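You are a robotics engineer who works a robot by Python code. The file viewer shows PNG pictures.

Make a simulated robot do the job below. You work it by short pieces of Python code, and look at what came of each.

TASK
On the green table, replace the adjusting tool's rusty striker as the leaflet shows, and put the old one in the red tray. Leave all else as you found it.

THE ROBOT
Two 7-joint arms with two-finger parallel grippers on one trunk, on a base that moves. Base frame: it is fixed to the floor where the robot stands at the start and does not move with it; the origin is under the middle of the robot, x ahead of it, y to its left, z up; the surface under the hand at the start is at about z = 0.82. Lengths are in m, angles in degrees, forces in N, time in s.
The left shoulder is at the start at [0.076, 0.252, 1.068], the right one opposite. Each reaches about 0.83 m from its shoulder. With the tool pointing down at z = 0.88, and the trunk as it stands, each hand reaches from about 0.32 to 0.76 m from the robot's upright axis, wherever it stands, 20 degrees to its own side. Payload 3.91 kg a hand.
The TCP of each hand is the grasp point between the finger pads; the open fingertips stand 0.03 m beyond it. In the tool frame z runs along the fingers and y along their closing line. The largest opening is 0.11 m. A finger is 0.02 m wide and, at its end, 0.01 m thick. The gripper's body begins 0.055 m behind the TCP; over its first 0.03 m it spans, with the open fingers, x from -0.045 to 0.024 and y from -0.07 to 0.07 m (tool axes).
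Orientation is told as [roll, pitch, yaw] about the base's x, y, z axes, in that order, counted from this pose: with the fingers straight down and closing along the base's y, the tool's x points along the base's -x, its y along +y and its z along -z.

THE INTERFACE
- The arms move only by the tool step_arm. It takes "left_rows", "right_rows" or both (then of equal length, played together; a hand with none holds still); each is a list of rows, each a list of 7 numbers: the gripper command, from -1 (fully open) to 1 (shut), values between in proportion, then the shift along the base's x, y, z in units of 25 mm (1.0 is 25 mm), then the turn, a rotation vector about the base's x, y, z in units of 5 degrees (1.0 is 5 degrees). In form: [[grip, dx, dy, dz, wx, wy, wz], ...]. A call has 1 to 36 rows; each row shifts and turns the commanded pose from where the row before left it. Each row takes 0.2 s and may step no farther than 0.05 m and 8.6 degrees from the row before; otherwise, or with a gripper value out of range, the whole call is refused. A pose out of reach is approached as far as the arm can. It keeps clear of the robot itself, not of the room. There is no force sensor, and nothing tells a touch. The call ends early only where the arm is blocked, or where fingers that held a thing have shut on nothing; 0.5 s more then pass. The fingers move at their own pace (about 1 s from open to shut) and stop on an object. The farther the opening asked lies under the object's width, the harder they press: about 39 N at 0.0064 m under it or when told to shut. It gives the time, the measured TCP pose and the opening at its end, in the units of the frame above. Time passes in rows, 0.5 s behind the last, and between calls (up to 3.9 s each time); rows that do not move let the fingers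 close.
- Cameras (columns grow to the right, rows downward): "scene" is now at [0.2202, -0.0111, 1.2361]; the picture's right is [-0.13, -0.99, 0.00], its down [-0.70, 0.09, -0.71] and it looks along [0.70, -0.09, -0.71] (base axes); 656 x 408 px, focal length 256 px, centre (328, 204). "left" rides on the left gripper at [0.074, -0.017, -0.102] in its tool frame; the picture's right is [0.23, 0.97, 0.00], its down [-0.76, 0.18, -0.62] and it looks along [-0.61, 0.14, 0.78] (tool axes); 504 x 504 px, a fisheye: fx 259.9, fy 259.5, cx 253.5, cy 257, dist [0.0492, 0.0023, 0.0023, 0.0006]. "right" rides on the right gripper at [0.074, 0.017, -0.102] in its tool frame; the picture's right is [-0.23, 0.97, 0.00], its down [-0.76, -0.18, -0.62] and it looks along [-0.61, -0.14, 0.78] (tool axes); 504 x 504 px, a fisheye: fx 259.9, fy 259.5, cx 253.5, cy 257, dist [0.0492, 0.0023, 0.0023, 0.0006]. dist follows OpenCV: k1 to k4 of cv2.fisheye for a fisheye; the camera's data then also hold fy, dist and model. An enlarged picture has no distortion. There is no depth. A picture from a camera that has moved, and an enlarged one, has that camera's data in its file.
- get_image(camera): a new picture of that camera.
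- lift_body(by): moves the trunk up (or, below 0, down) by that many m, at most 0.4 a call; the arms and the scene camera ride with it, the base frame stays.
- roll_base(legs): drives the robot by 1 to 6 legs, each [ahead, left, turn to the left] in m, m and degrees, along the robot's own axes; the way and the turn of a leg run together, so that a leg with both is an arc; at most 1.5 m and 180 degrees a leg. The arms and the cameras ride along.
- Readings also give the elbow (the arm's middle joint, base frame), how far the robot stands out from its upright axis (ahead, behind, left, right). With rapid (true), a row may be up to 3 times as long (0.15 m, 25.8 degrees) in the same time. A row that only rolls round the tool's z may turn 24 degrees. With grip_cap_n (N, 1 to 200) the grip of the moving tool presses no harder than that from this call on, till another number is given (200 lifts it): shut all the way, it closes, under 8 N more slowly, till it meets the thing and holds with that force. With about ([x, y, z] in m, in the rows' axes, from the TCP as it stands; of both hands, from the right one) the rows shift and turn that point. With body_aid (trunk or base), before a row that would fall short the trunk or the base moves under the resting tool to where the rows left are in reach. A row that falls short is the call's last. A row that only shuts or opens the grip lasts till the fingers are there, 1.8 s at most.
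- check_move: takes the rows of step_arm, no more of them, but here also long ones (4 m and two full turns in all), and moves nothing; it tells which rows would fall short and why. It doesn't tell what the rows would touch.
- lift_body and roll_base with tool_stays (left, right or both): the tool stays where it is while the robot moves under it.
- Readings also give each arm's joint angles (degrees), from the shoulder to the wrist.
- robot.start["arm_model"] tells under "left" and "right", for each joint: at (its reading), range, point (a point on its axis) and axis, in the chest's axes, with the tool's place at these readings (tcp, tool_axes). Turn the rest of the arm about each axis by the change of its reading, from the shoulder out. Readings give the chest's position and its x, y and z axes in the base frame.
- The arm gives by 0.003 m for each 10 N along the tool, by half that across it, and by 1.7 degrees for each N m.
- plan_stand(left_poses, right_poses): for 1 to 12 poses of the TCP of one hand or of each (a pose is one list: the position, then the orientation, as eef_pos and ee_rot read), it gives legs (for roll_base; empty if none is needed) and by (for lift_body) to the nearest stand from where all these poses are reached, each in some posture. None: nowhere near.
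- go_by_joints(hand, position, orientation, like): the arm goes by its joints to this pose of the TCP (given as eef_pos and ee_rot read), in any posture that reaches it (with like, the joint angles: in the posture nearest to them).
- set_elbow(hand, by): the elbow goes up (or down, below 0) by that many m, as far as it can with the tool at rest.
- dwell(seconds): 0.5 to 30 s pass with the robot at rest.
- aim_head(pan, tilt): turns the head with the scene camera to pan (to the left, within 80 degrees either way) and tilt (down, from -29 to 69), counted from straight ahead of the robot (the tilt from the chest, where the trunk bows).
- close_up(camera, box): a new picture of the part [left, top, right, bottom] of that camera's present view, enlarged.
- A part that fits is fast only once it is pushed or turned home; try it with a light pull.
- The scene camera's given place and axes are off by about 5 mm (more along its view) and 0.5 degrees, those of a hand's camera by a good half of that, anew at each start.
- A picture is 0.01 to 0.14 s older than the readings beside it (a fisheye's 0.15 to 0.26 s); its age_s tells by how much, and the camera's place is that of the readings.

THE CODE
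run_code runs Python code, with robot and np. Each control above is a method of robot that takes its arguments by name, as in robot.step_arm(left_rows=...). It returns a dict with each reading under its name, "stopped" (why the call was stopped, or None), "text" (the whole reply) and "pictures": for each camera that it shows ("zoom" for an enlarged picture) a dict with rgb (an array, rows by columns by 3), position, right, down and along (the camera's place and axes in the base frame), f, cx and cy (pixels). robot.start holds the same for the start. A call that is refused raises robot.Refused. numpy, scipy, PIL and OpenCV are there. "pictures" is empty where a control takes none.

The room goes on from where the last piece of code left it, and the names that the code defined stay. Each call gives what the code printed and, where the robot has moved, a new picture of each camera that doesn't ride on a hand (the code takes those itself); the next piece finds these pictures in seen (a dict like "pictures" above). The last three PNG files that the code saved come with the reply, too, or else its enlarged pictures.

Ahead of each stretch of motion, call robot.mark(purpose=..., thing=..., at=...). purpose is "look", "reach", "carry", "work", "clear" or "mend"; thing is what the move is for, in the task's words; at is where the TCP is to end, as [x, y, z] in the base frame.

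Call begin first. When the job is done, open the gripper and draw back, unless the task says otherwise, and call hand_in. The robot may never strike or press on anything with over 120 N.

Request:
begin()

```text
The code runs in /workdir/runs/start0.
time: 0.0
left_eef_pos: [0.4143, 0.1239, 1.0866]
left_ee_rot: [0.0, 0.0, 0.2]
left_width: 0.1099
left_joint angles: [138.5, 32.0, -71.6, 109.7, 113.7, -109.7, 84.3]
left_elbow: [0.356, 0.4034, 1.1635]
right_eef_pos: [0.3909, -0.1843, 1.0549]
right_ee_rot: [0.0, 0.0, 0.0]
right_width: 0.1102
right_joint angles: [126.5, 41.6, -60.8, 121.1, -68.9, 115.2, -94.9]
right_elbow: [0.3412, -0.4542, 1.1021]
trunk travel left (down, up): [-0.331, 0.184]
robot x, y, heading: [-0.0011, 0.0005, 0.2]
stands out: [0.463, 0.31, 0.474, 0.529]
chest position: [0.0585, 0.0006, 1.0773]
chest axes: [[0.8488, 0.0, -0.5287], [0.0, 1.0, 0.0], [0.5287, 0.0, 0.8488]]
head pan, tilt: [-7.6, 45.0]
at 0 s; pictures: scene
```

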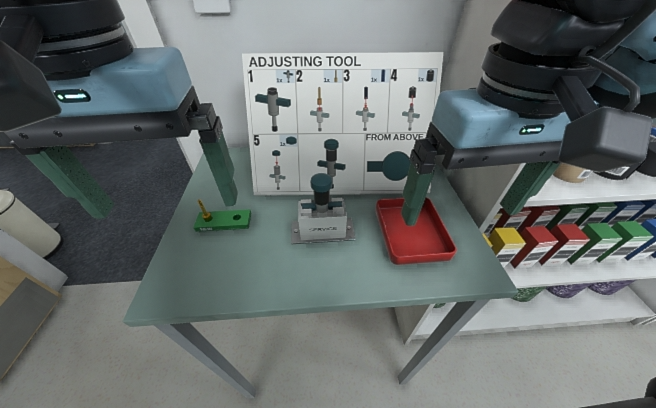

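```python
from PIL import Image
def save(p,n): Image.fromarray(np.asarray(p['rgb']).astype(np.uint8)).save(n)
r=robot.close_up(camera="scene",box=[235,45,455,200]); print(r['text']); save(r['pictures']['zoom'],'a.png')
r=robot.close_up(camera="scene",box=[270,165,380,250]); z_tool=r['pictures']['zoom']; save(z_tool,'b.png')
r=robot.close_up(camera="scene",box=[180,185,270,245]); z_new=r['pictures']['zoom'];save(z_new,'c.png')
print({k:v for k,v in z_tool.items() if k!='rgb'}, z_tool['rgb'].shape)
print(robot.start.keys()); print(robot.start['arm_model'])
```

```text
2.63 times; it has an f, cx and cy of its own
{'position': array([ 0.2202, -0.0111,  1.2361]), 'right': array([-0.1325, -0.9912,  0.    ]), 'down': array([-0.7013,  0.0938, -0.7066]), 'along': array([ 0.7004, -0.0936, -0.7076]), 'f': 1228.9, 'cx': 342.4, 'cy': 187.2, 'age_s': 0.032} (408, 656, 3)
dict_keys(['stopped', 'text', 'time', 'left_eef_pos', 'left_ee_rot', 'left_width', 'left_joint angles', 'left_elbow', 'right_eef_pos', 'right_ee_rot', 'right_width', 'right_joint angles', 'right_elbow', 'trunk travel left (down, up)', 'robot x, y, heading', 'stands out', 'chest position', 'chest axes', 'head pan, tilt', 'pictures', 'arm_model'])
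{'left': {'at': [138.46, 32.01, -71.59, 109.73, 113.67, -109.73, 84.3], 'range': [[-66.0, 170.0], [-23.0, 147.0], [-147.0, 147.0], [2.0, 144.0], [-164.0, 164.0], [-115.0, 115.0], [-172.0, 172.0]], 'point': [[0.02, 0.182, 0.0], [0.02, 0.252, 0.0], [0.0761, 0.3049, 0.0634], [0.21, 0.4043, 0.2288], [0.2172, 0.319, 0.2858], [0.1967, 0.1234, 0.3562], [0.2257, 0.1234, 0.3096]], 'axis': [[0.0, -1.0, 0.0], [-0.7485, 0.0, 0.6631], [-0.5623, -0.53, -0.6347], [0.8212, -0.2678, -0.5039], [0.0985, 0.9363, -0.3371], [-0.8444, -0.1006, -0.5261], [-0.5289, 0.0006, 0.8487]], 'slides': [False, False, False, False, False, False, False], 'tcp': [0.2971, 0.1233, 0.195], 'tool_axes': [[-0.8487, -0.0014, -0.5289], [-0.0008, 1.0, -0.0013], [0.5289, -0.0006, -0.8487]]}, 'right': {'at': [126.51, 41.63, -60.8, 121.1, -68.87, 115.16, -94.85], 'range': [[-66.0, 170.0], [-23.0, 147.0], [-147.0, 147.0], [2.0, 144.0], [-164.0, 164.0], [-115.0, 115.0], [-172.0, 172.0]], 'point': [[0.02, -0.182, 0.0], [0.02, -0.252, 0.0], [0.08, -0.3183, 0.0444], [0.2252, -0.4535, 0.1701], [0.2277, -0.3718, 0.2324], [0.1943, -0.1834, 0.3163], [0.2234, -0.1834, 0.2696]], 'axis': [[0.0, -1.0, 0.0], [0.5949, 0.0, -0.8038], [0.6008, -0.6643, 0.4447], [-0.7798, -0.3647, 0.5089], [-0.1598, 0.9019, 0.4014], [-0.8457, 0.0846, -0.5268], [0.5287, 0.0, -0.8488]], 'slides': [False, False, False, False, False, False, False], 'tcp': [0.2948, -0.1834, 0.155], 'tool_axes': [[-0.8488, 0.0001, -0.5287], [0.0, 1.0, 0.0001], [0.5287, 0.0, -0.8488]]}}
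at 0 s; pictures: a.png, b.png, c.png
```

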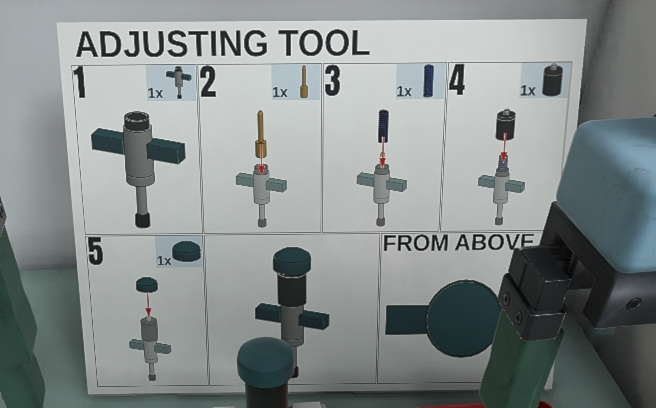

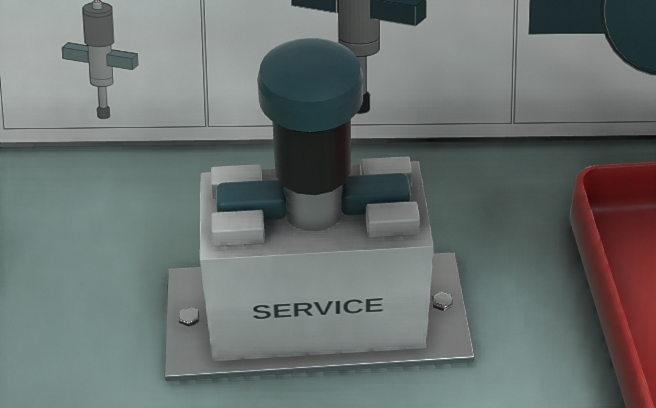

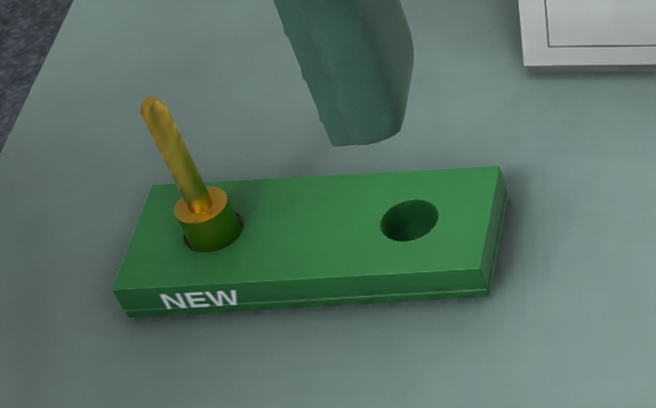

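```python
for n,b in zip('abc',[[243,66,343,136],[340,66,440,136],[250,132,366,198]]):
    r=robot.close_up(camera="scene",box=b); print(r['text']); 
    im=Image.fromarray(r['pictures']['zoom']['rgb']); im=im.resize((im.width*2,im.height*2),Image.LANCZOS); im.save(n+'.png')
```

```text
5.83 times; it has an f, cx and cy of its own
5.83 times; it has an f, cx and cy of its own
5.66 times; it has an f, cx and cy of its own
at 0 s; pictures: a.png, b.png, c.png
```

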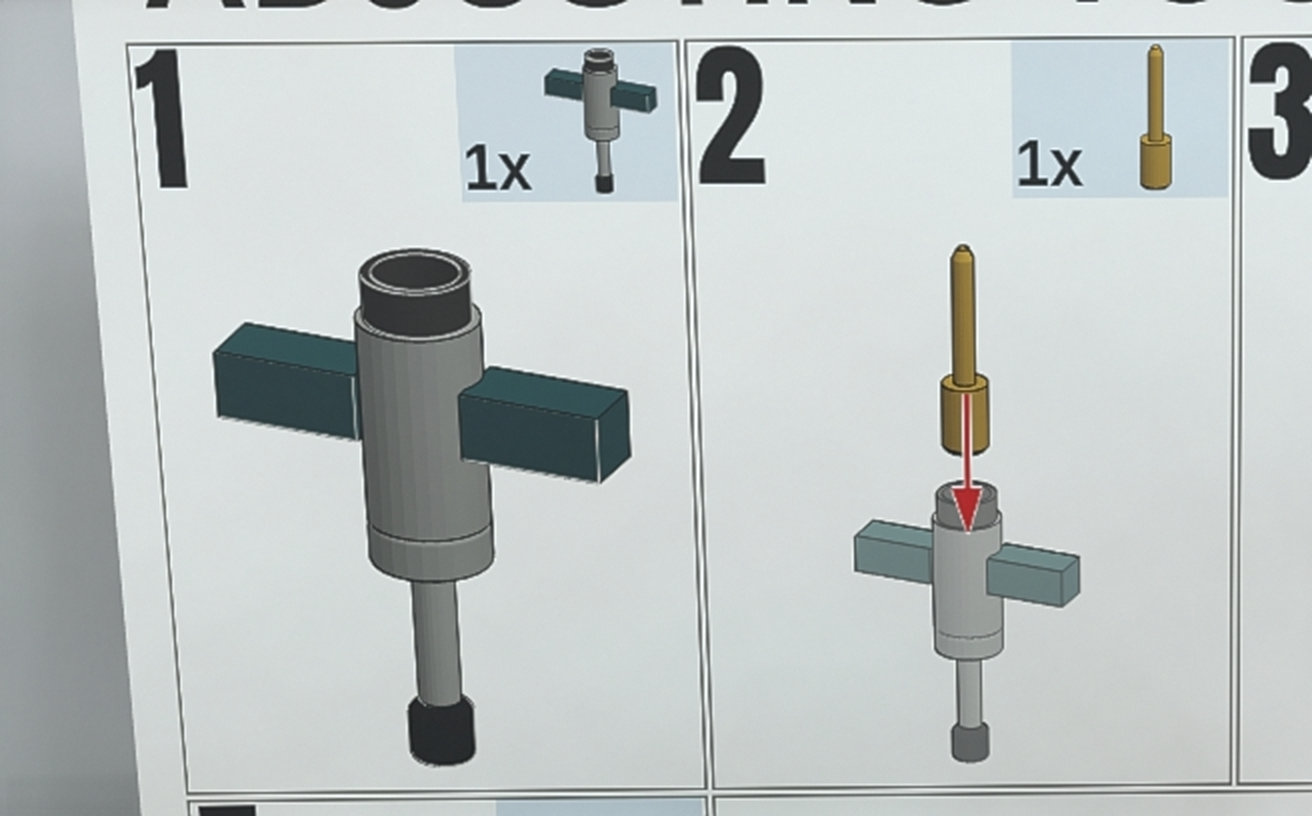

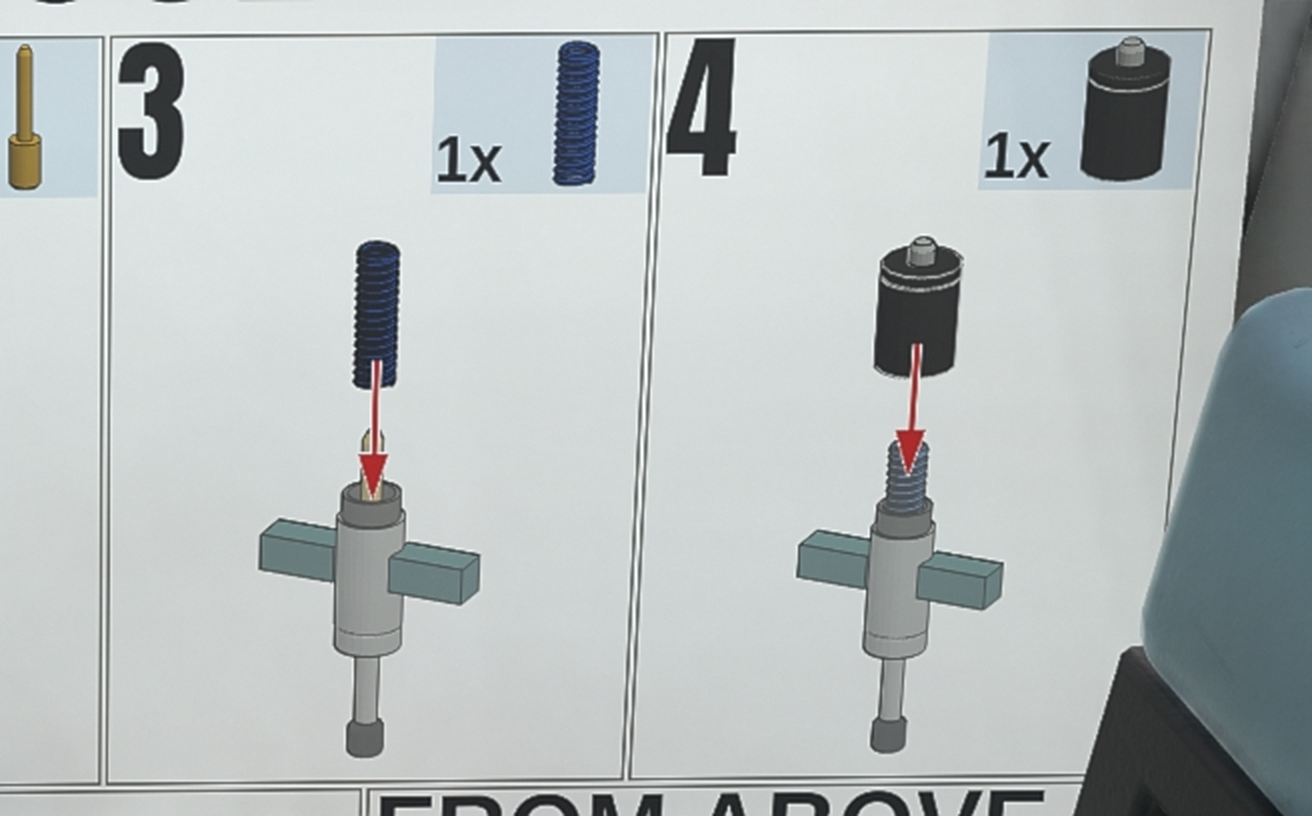

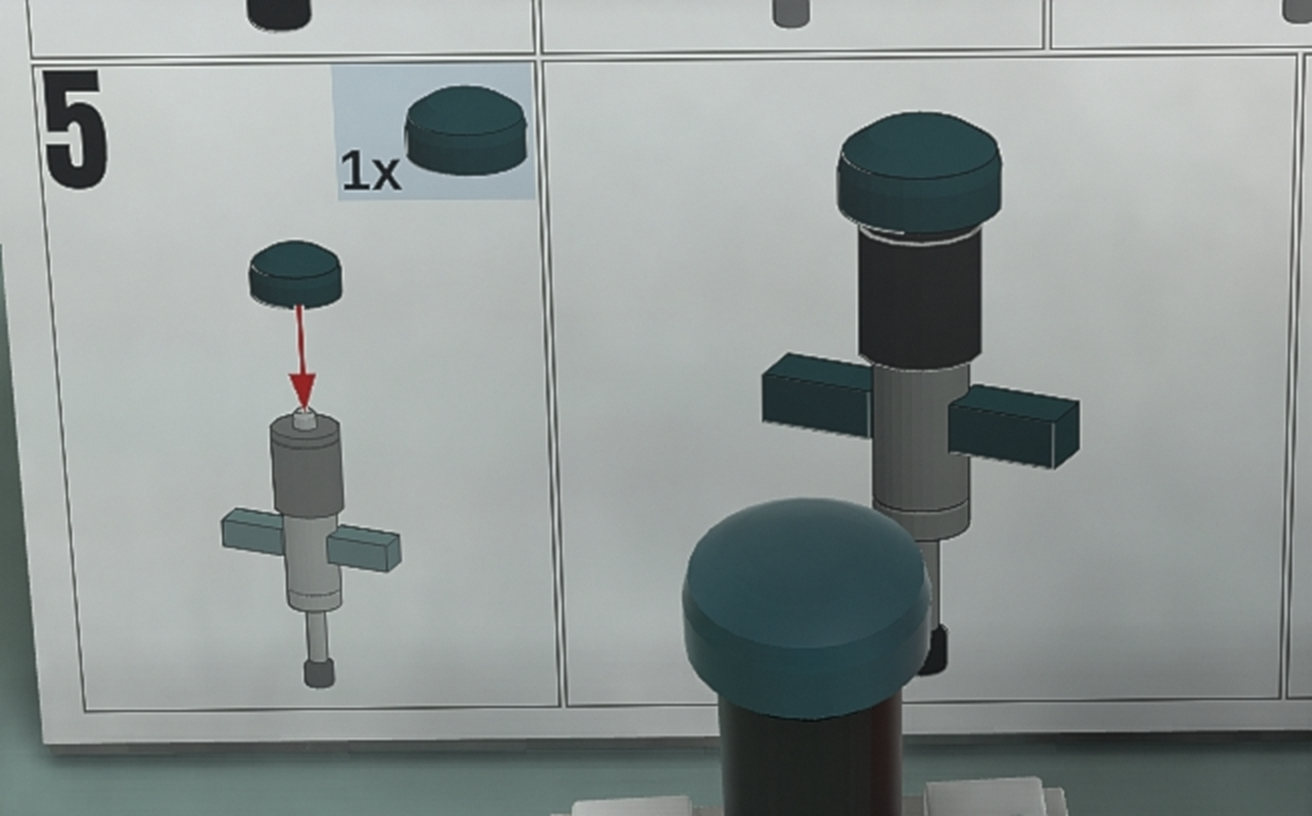

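```python
pL=robot.get_image(camera='left')['pictures']['left']; pR=robot.get_image(camera='right')['pictures']['right']
def big(p,n,s=2):
    im=Image.fromarray(p['rgb']); im.resize((int(im.width*s),int(im.height*s)),Image.LANCZOS).save(n)
big(pL,'a.png');big(pR,'b.png')
print({k:v for k,v in pL.items() if k!='rgb'});print({k:v for k,v in pR.items() if k!='rgb'})
pS=robot.get_image(camera='scene')['pictures']['scene'];big(pS,'c.png')
print({k:v for k,v in pS.items() if k!='rgb'})
```

```text
{'position': array([0.3404, 0.1059, 1.188 ]), 'right': array([-2.294e-01,  9.733e-01, -9.000e-04]), 'down': array([0.7607, 0.1798, 0.6238]), 'along': array([ 0.6073,  0.1424, -0.7816]), 'f': 259.9, 'cx': 253.5, 'cy': 257.0, 'fy': 259.5, 'dist': array([0.0492, 0.0023, 0.0023, 0.0006]), 'model': 'fisheye', 'age_s': 0.225}
{'position': array([ 0.3186, -0.1659,  1.1568]), 'right': array([ 0.2284,  0.9735, -0.0014]), 'down': array([ 0.7609, -0.1777,  0.6241]), 'along': array([ 0.6073, -0.1436, -0.7814]), 'f': 259.9, 'cx': 253.5, 'cy': 257.0, 'fy': 259.5, 'dist': array([0.0492, 0.0023, 0.0023, 0.0006]), 'model': 'fisheye', 'age_s': 0.204}
{'position': array([ 0.2202, -0.0111,  1.2361]), 'right': array([-0.1325, -0.9912,  0.    ]), 'down': array([-0.7013,  0.0938, -0.7066]), 'along': array([ 0.7004, -0.0936, -0.7076]), 'f': 256.0, 'cx': 328.0, 'cy': 204.0, 'age_s': 0.032}
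at 0 s; pictures: a.png, b.png, c.png
```

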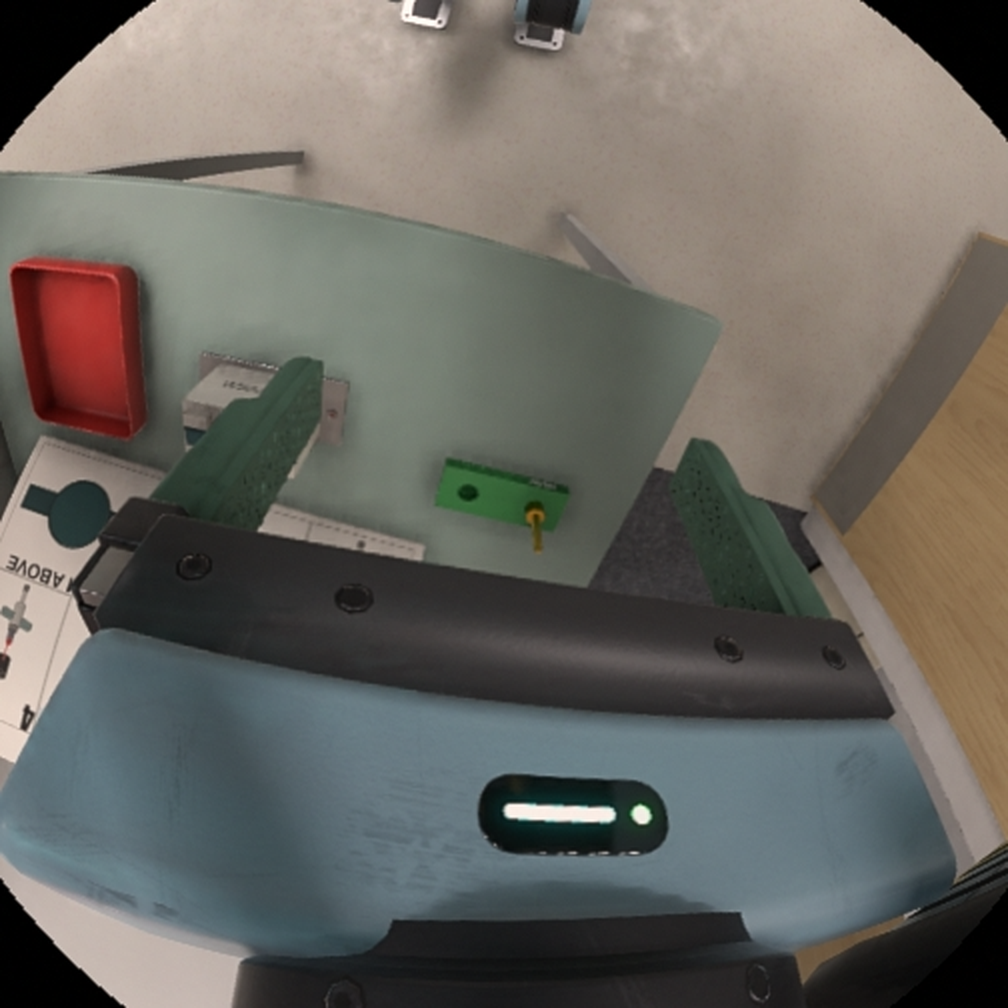

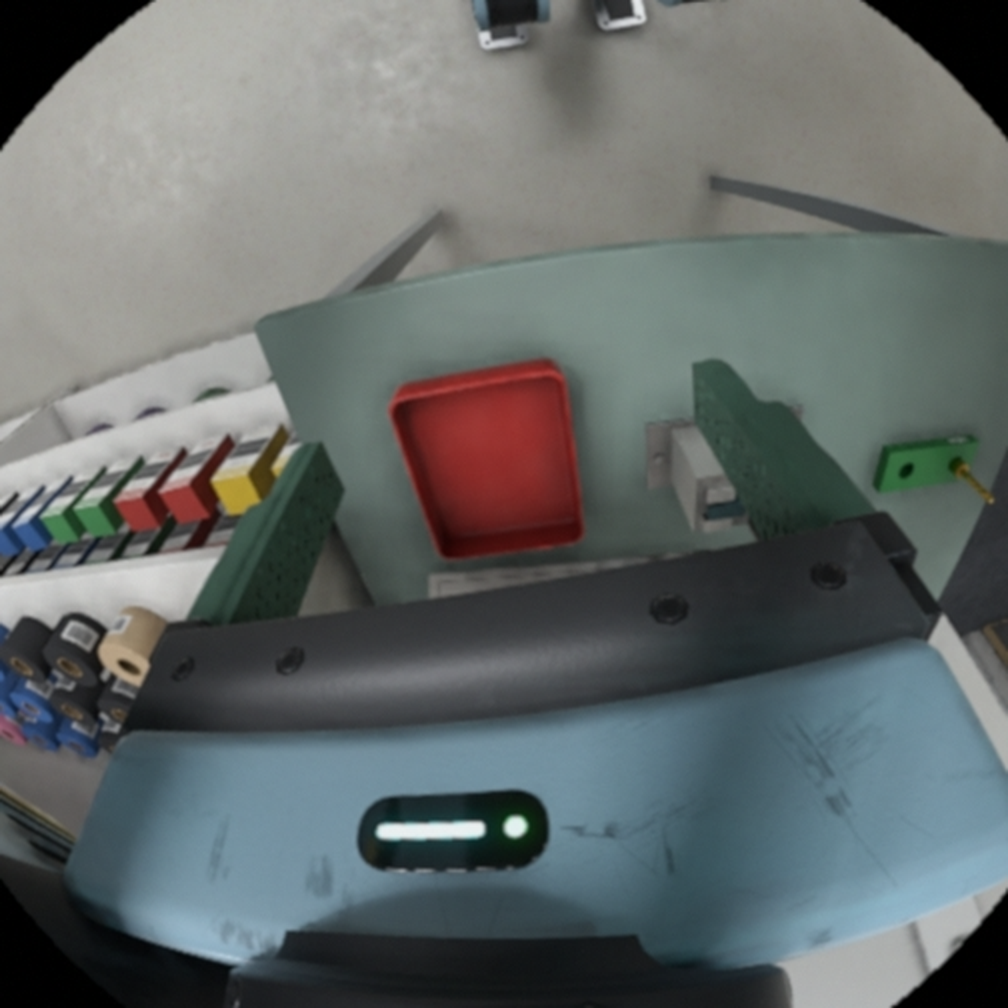

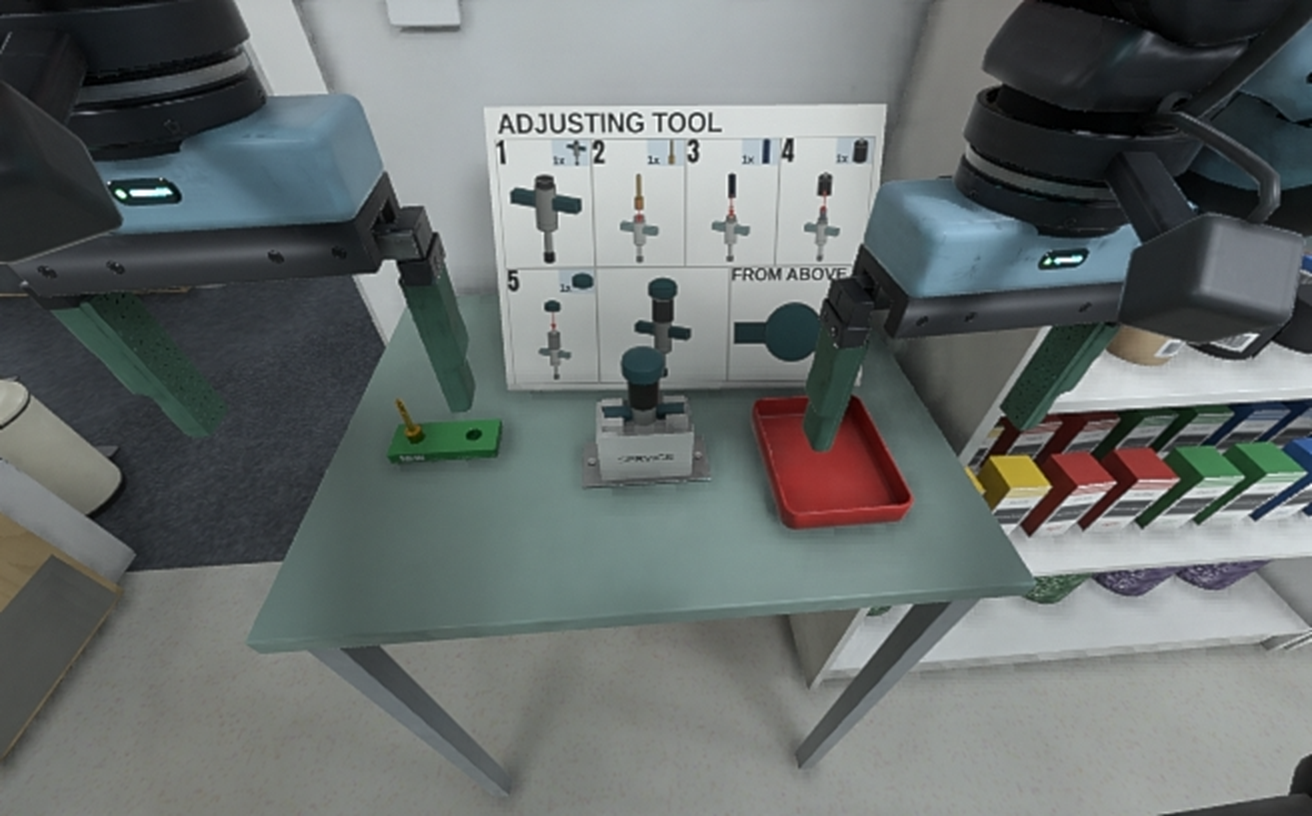

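```python
import cv2
from scipy.spatial.transform import Rotation as Rot
from scipy.optimize import least_squares
def ray(p,u,v):
    if p.get('model')=='fisheye':
        K=np.array([[p['f'],0,p['cx']],[0,p['fy'],p['cy']],[0,0,1]])
        x,y=cv2.fisheye.undistortPoints(np.array([[[u,v]]],float),K,np.array(p['dist'],float))[0,0]
    else:
        x=(u-p['cx'])/p['f']; y=(v-p['cy'])/p.get('fy',p['f'])
    d=x*p['right']+y*p['down']+p['along']; return np.array(p['position']),d/np.linalg.norm(d)
def proj(p,X):
    X=np.atleast_2d(X)-p['position']; c=np.stack([X@p['right'],X@p['down'],X@p['along']],1)
    if p.get('model')=='fisheye':
        r=np.hypot(c[:,0],c[:,1]); th=np.arctan2(r,c[:,2]); k=p['dist']
        td=th*(1+k[0]*th**2+k[1]*th**4+k[2]*th**6+k[3]*th**8)
        o=np.stack([p['f']*td*c[:,0]/r+p['cx'],p['fy']*td*c[:,1]/r+p['cy']],1)
    else: o=np.stack([p['f']*c[:,0]/c[:,2]+p['cx'],p.get('fy',p['f'])*c[:,1]/c[:,2]+p['cy']],1)
    return o
def onz(p,u,v,z):
    o,d=ray(p,u,v); return o+d*(z-o[2])/d[2]
def tri(*obs):
    A=np.zeros((3,3));b=np.zeros(3);rs=[ray(*o) for o in obs]
    for o,d in rs:
        M=np.eye(3)-np.outer(d,d);A+=M;b+=M@o
    X=np.linalg.solve(A,b)
    return X.round(4),[round(float(np.linalg.norm(np.cross(X-o,d))),4) for o,d in rs]
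def zoom(cam,box): return robot.close_up(camera=cam,box=[int(round(b)) for b in box])['pictures']['zoom']
zl=zoom('left',[208,205,292,289]); zr=zoom('right',[420,192,504,276]); zl2=zoom('left',[88,155,180,247])
big(zl,'a.png');big(zr,'b.png');big(zl2,'c.png')
for z in (zl,zr,zl2): print({k:v for k,v in z.items() if k!='rgb'},z['rgb'].shape)
```

```text
{'position': array([0.3404, 0.1059, 1.188 ]), 'right': array([-2.294e-01,  9.733e-01, -9.000e-04]), 'down': array([0.7607, 0.1798, 0.6238]), 'along': array([ 0.6073,  0.1424, -0.7816]), 'f': 1530.3, 'cx': 273.0, 'cy': 312.6, 'age_s': 0.225} (504, 504, 3)
{'position': array([ 0.3186, -0.1659,  1.1568]), 'right': array([ 0.2284,  0.9735, -0.0014]), 'down': array([ 0.7609, -0.1777,  0.6241]), 'along': array([ 0.6073, -0.1436, -0.7814]), 'f': 805.6, 'cx': -586.3, 'cy': 353.0, 'age_s': 0.204} (504, 504, 3)
{'position': array([0.3404, 0.1059, 1.188 ]), 'right': array([-2.294e-01,  9.733e-01, -9.000e-04]), 'down': array([0.7607, 0.1798, 0.6238]), 'along': array([ 0.6073,  0.1424, -0.7816]), 'f': 1073.2, 'cx': 814.6, 'cy': 524.3, 'age_s': 0.225} (504, 504, 3)
at 0 s; pictures: a.png, b.png, c.png
```

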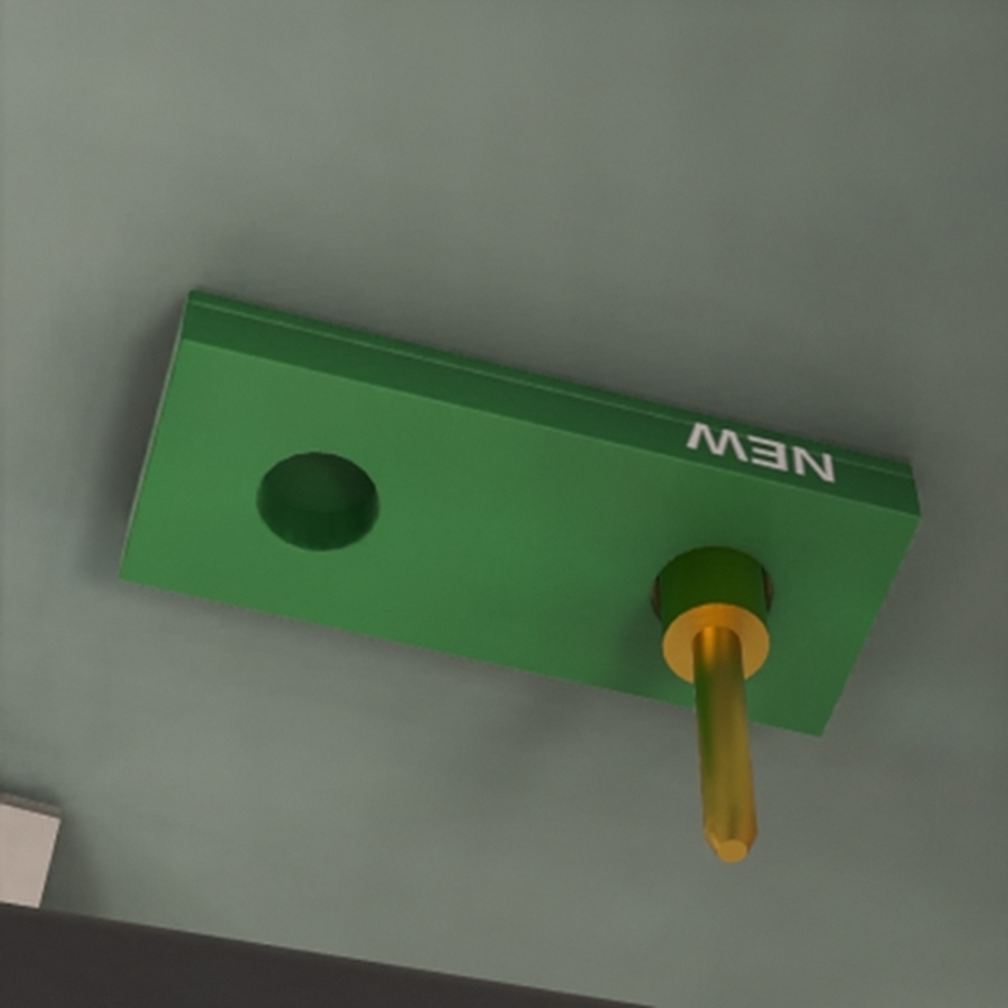

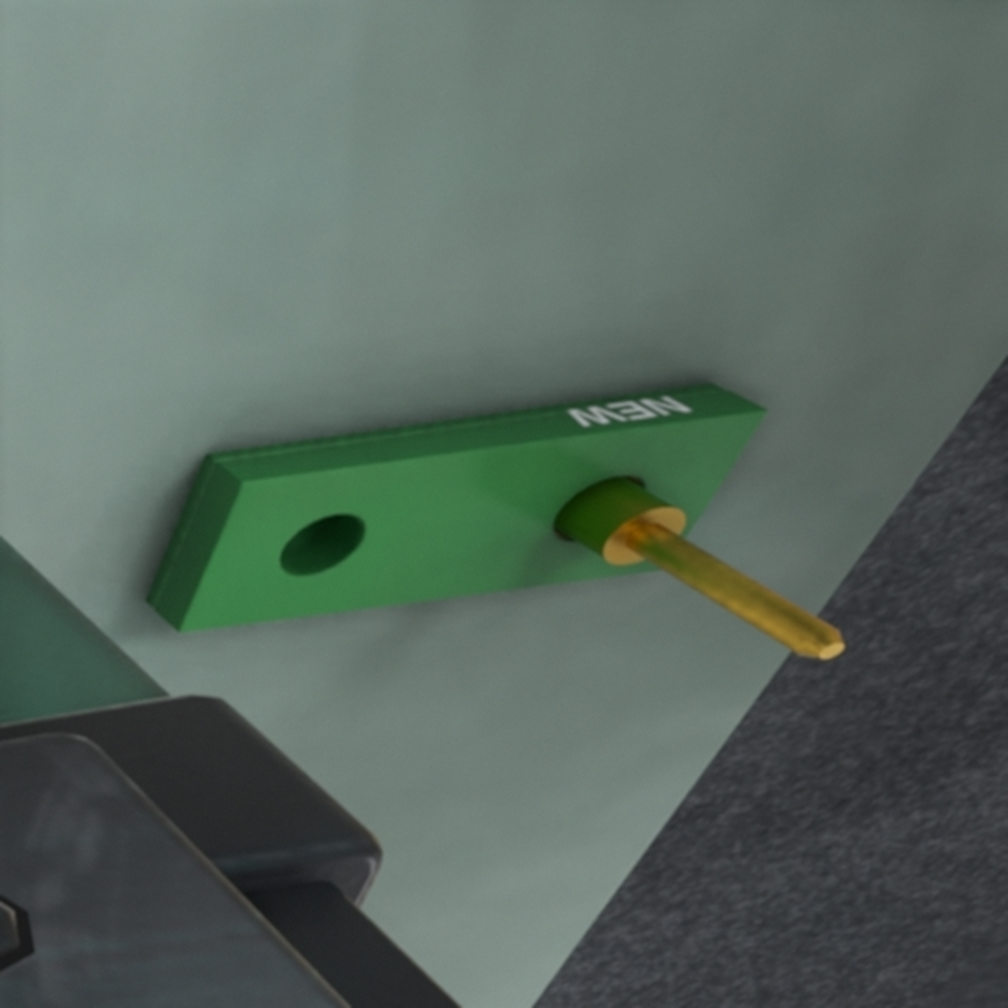

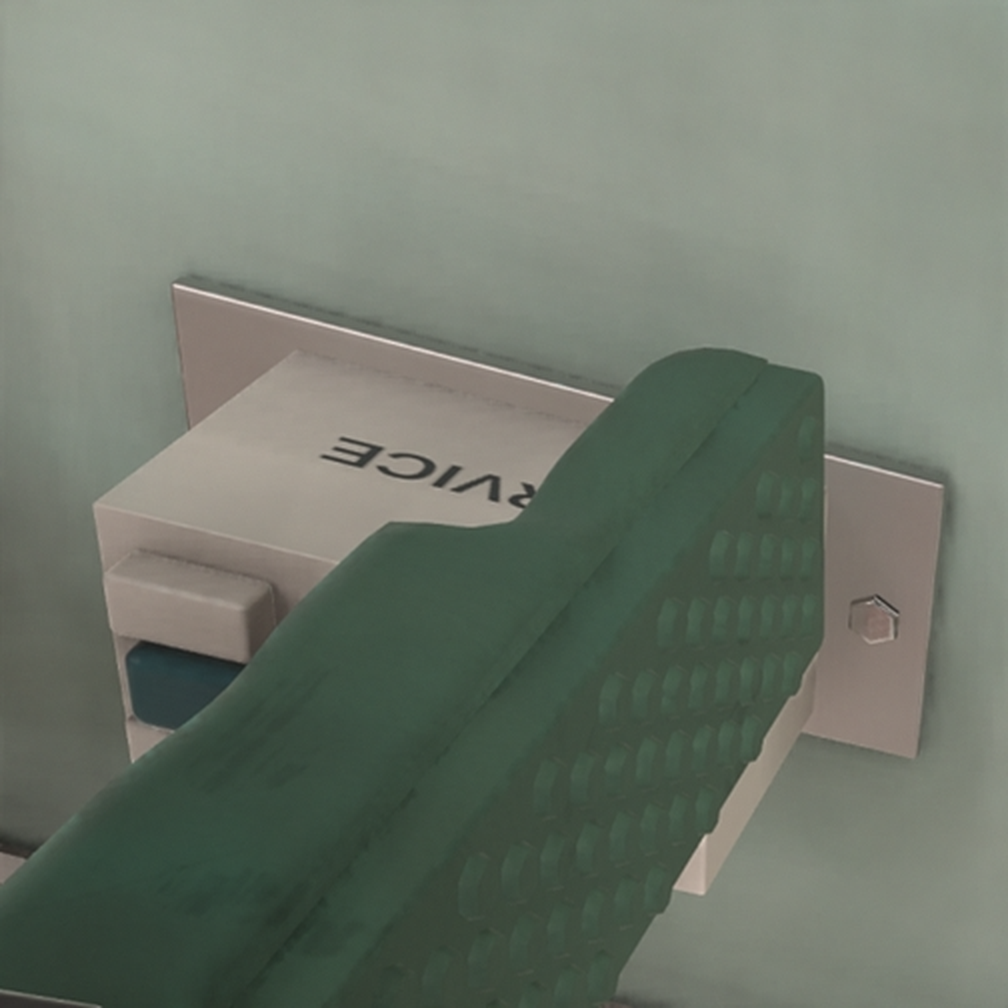

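```python
zr2=zoom('right',[318,188,408,278]); big(zr2,'a.png'); big(z_tool,'b.png'); big(z_new,'c.png')
```

```text
at 0 s; pictures: a.png, b.png, c.png
```

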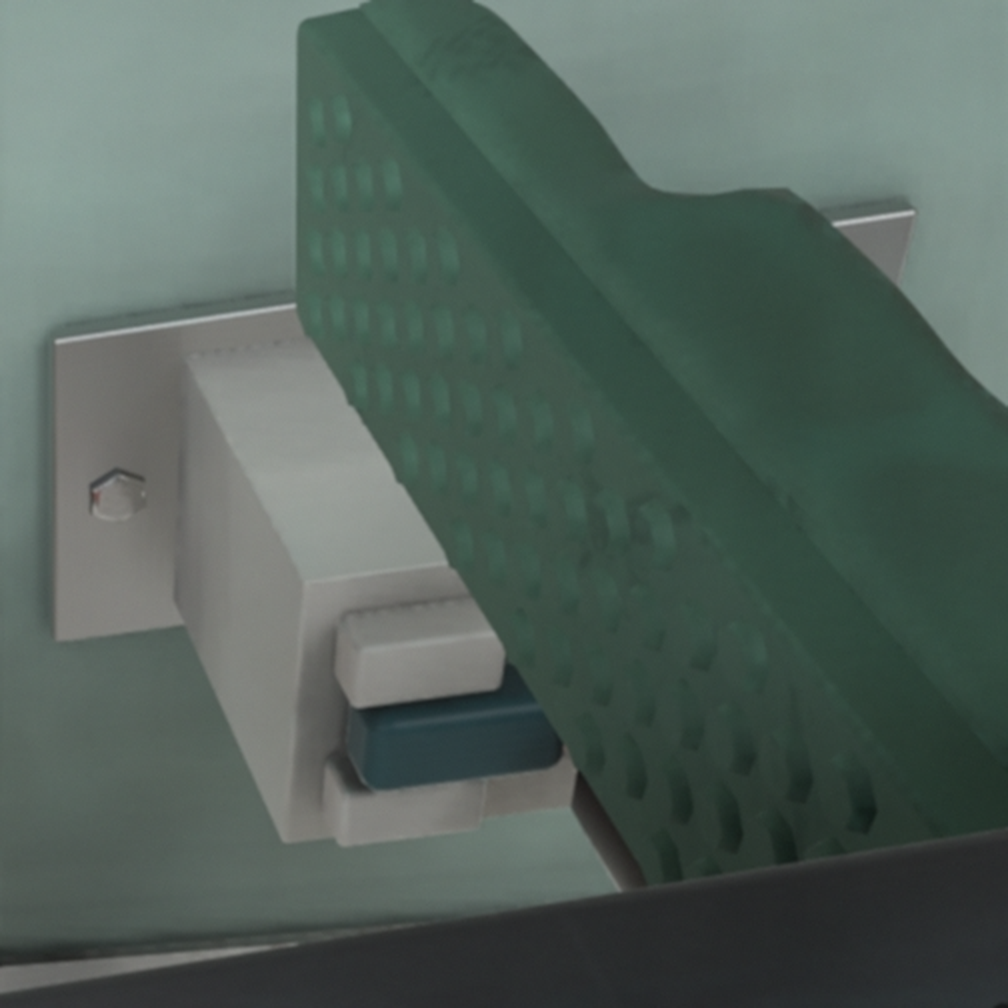

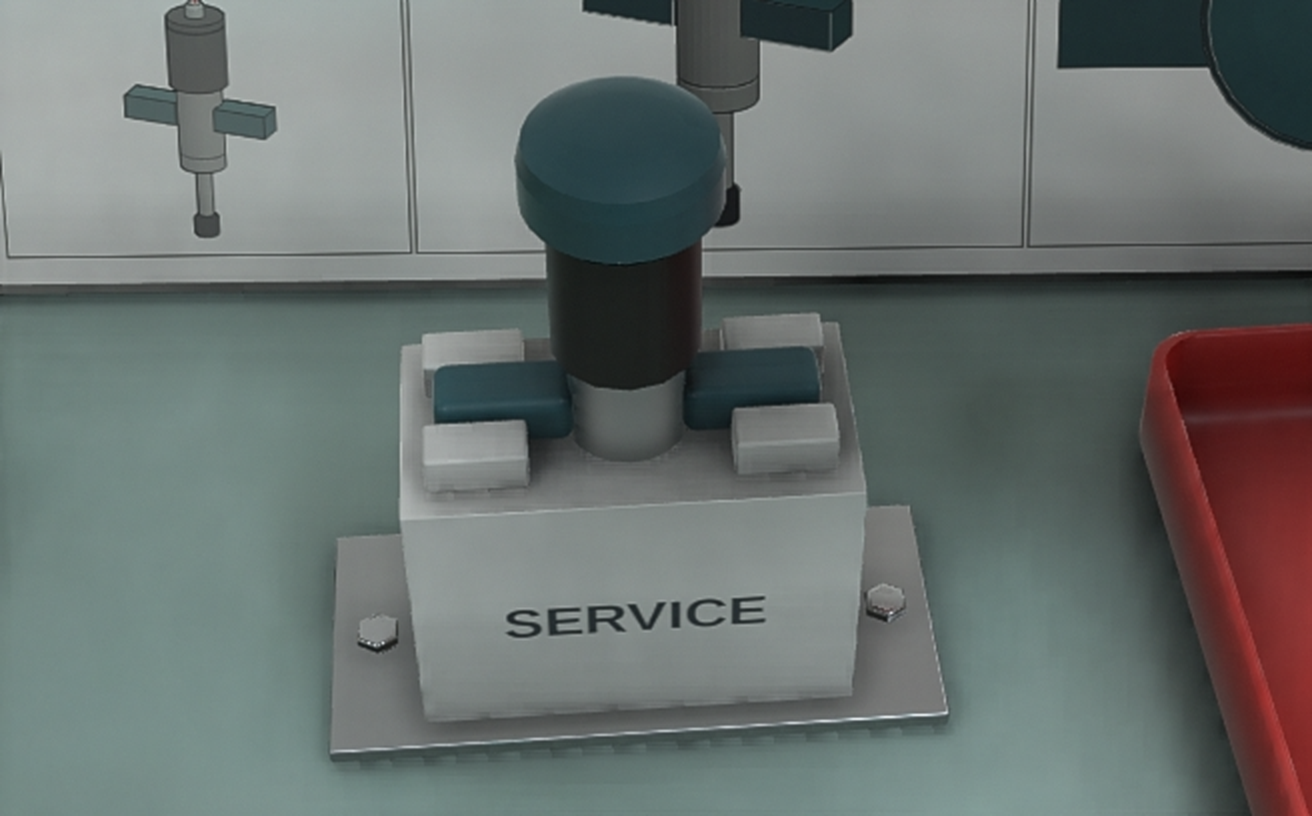

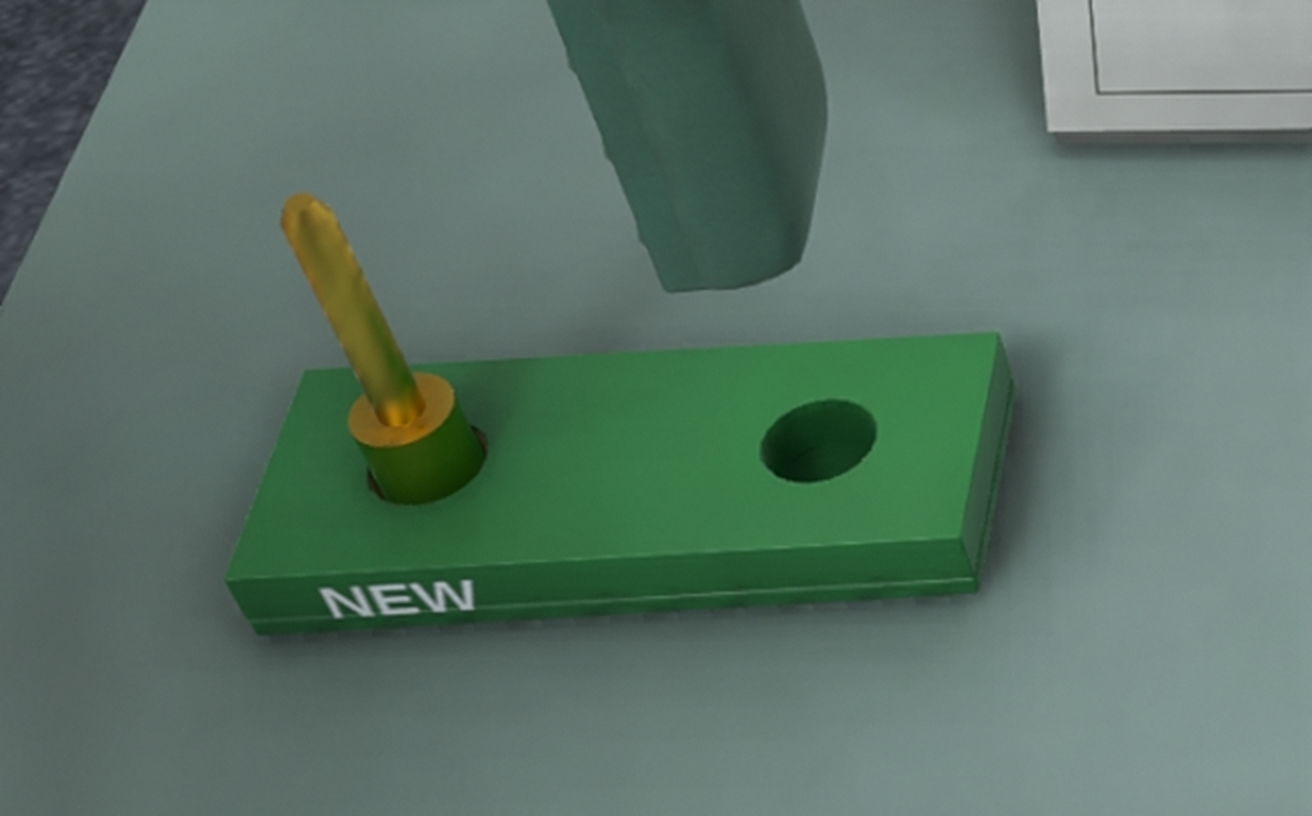

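```python
def H(p,u,v): return (p,u/2,v/2)   # coordinates read off the 2x pictures
pts={
 'tip':[H(zl,731,851),H(zr,832,651),H(z_new,300,203)],
 'shoulder':[H(zl,716,644),H(zr,644,535),H(z_new,402,410)],
 'hole':[H(zl,318,501),H(zr,322,545),H(z_new,819,441)],
 'blkFR':[H(zl,182,338),H(zr,242,481),H(z_new,961,539)],
 'blkFL':[H(zl,920,518),H(zr,767,409),H(z_new,226,580)],
 'blkBR':[H(zl,120,577),H(zr,181,631),H(z_new,999,333)],
 'plFR':[H(zl2,173,286),H(zr2,55,343),H(z_tool,947,714)],
 'plFL':[H(zl2,944,486),H(zr2,914,212),H(z_tool,331,753)],
 'boxFR':[H(zl2,94,505),H(zr2,304,582),H(z_tool,865,491)],
}
for k,o in pts.items(): print(k,tri(*o),'LR',tri(*o[:2]))
print(tri(H(zl2,918,757),H(z_tool,338,538)), tri(H(zr2,56,640),H(z_tool,909,506)))
print(tri(H(zl2,706,893),H(z_tool,402,346)), tri(H(zr2,284,842),H(z_tool,838,322)))
```

```text
tip (array([0.6073, 0.1923, 0.8881]), [0.002, 0.0003, 0.0019]) LR (array([0.6077, 0.1938, 0.8868]), [0.001, 0.001])
shoulder (array([0.6073, 0.1923, 0.8441]), [0.0019, 0.0, 0.0019]) LR (array([0.6076, 0.1937, 0.8426]), [0.0009, 0.0009])
hole (array([0.604 , 0.1326, 0.8321]), [0.0017, 0.0001, 0.0016]) LR (array([0.6041, 0.1335, 0.8309]), [0.0008, 0.0008])
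blkFR (array([0.5808, 0.1091, 0.8318]), [0.0017, 0.0001, 0.0017]) LR (array([0.5809, 0.11  , 0.8305]), [0.0007, 0.0007])
blkFL (array([0.5869, 0.2178, 0.8321]), [0.0019, 0.0001, 0.0019]) LR (array([0.5873, 0.2195, 0.8303]), [0.0008, 0.0008])
blkBR (array([0.6239, 0.1068, 0.8323]), [0.0015, 0.0001, 0.0016]) LR (array([0.6241, 0.1077, 0.8312]), [0.0007, 0.0007])
plFR (array([ 0.5211, -0.1067,  0.8226]), [0.0011, 0.0005, 0.0014]) LR (array([ 0.5209, -0.1069,  0.8215]), [0.0004, 0.0004])
plFL (array([0.5282, 0.0216, 0.8222]), [0.0015, 0.0003, 0.0017]) LR (array([0.5281, 0.022 , 0.8208]), [0.0006, 0.0006])
boxFR (array([ 0.5274, -0.0871,  0.887 ]), [0.0013, 0.0006, 0.0018]) LR (array([ 0.5271, -0.0872,  0.8858]), [0.0004, 0.0004])
(array([0.5872, 0.0184, 0.822 ]), [0.0017, 0.0017]) (array([ 0.5798, -0.1103,  0.823 ]), [0.0008, 0.0008])
(array([ 5.798e-01, -7.000e-04,  8.864e-01]), [0.0017, 0.0017]) (array([ 0.5747, -0.0902,  0.8877]), [0.0008, 0.0008])
at 0 s; pictures: none, as the robot has not moved
```

```python
R0=np.diag([-1.,1,-1])
def Rtool(e): return Rot.from_euler('xyz',e,degrees=True).as_matrix()@R0
st=robot.start
def pose(r,h): return np.array(r[h+'_eef_pos'],float),Rtool(r[h+'_ee_rot'])
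fz={}
for h,p in (('left',pL),('right',pR)):
    t,R=pose(st,h); ims=[]
    print(h,'cam in tool',R.T@(p['position']-t),R.T@p['right'],R.T@p['down'],R.T@p['along'])
    for s in (-1,1):
        c=proj(p,t+R@np.array([0,s*0.055,0.02]))[0]
        z=zoom(h,[c[0]-42,c[1]-42,c[0]+42,c[1]+42]); fz[h,s]=z
        im=cv2.resize(z['rgb'],None,fx=2,fy=2,interpolation=cv2.INTER_CUBIC)
        im=np.clip(im.astype(float)*1.5,0,255).astype(np.uint8)
        for x in (-.01,0,.01):
            q=proj(z,t+R@np.array([x,s*0.055,0.03]))[0]*2; cv2.circle(im,(int(q[0]),int(q[1])),3,(255,0,0),-1)
        ims.append(im)
    Image.fromarray(np.hstack(ims)).save(h+'.png')
```

```text
left cam in tool [ 0.07396238 -0.01774193 -0.1014    ] [2.26001151e-01 9.74094826e-01 9.00000000e-04] [-0.76132298  0.17714357 -0.6238    ] [-0.60779337  0.14027926  0.7816    ]
right cam in tool [ 0.0723  0.0184 -0.1019] [-0.2284  0.9735  0.0014] [-0.7609 -0.1777 -0.6241] [-0.6073 -0.1436  0.7814]
at 0 s; pictures: none, as the robot has not moved
```

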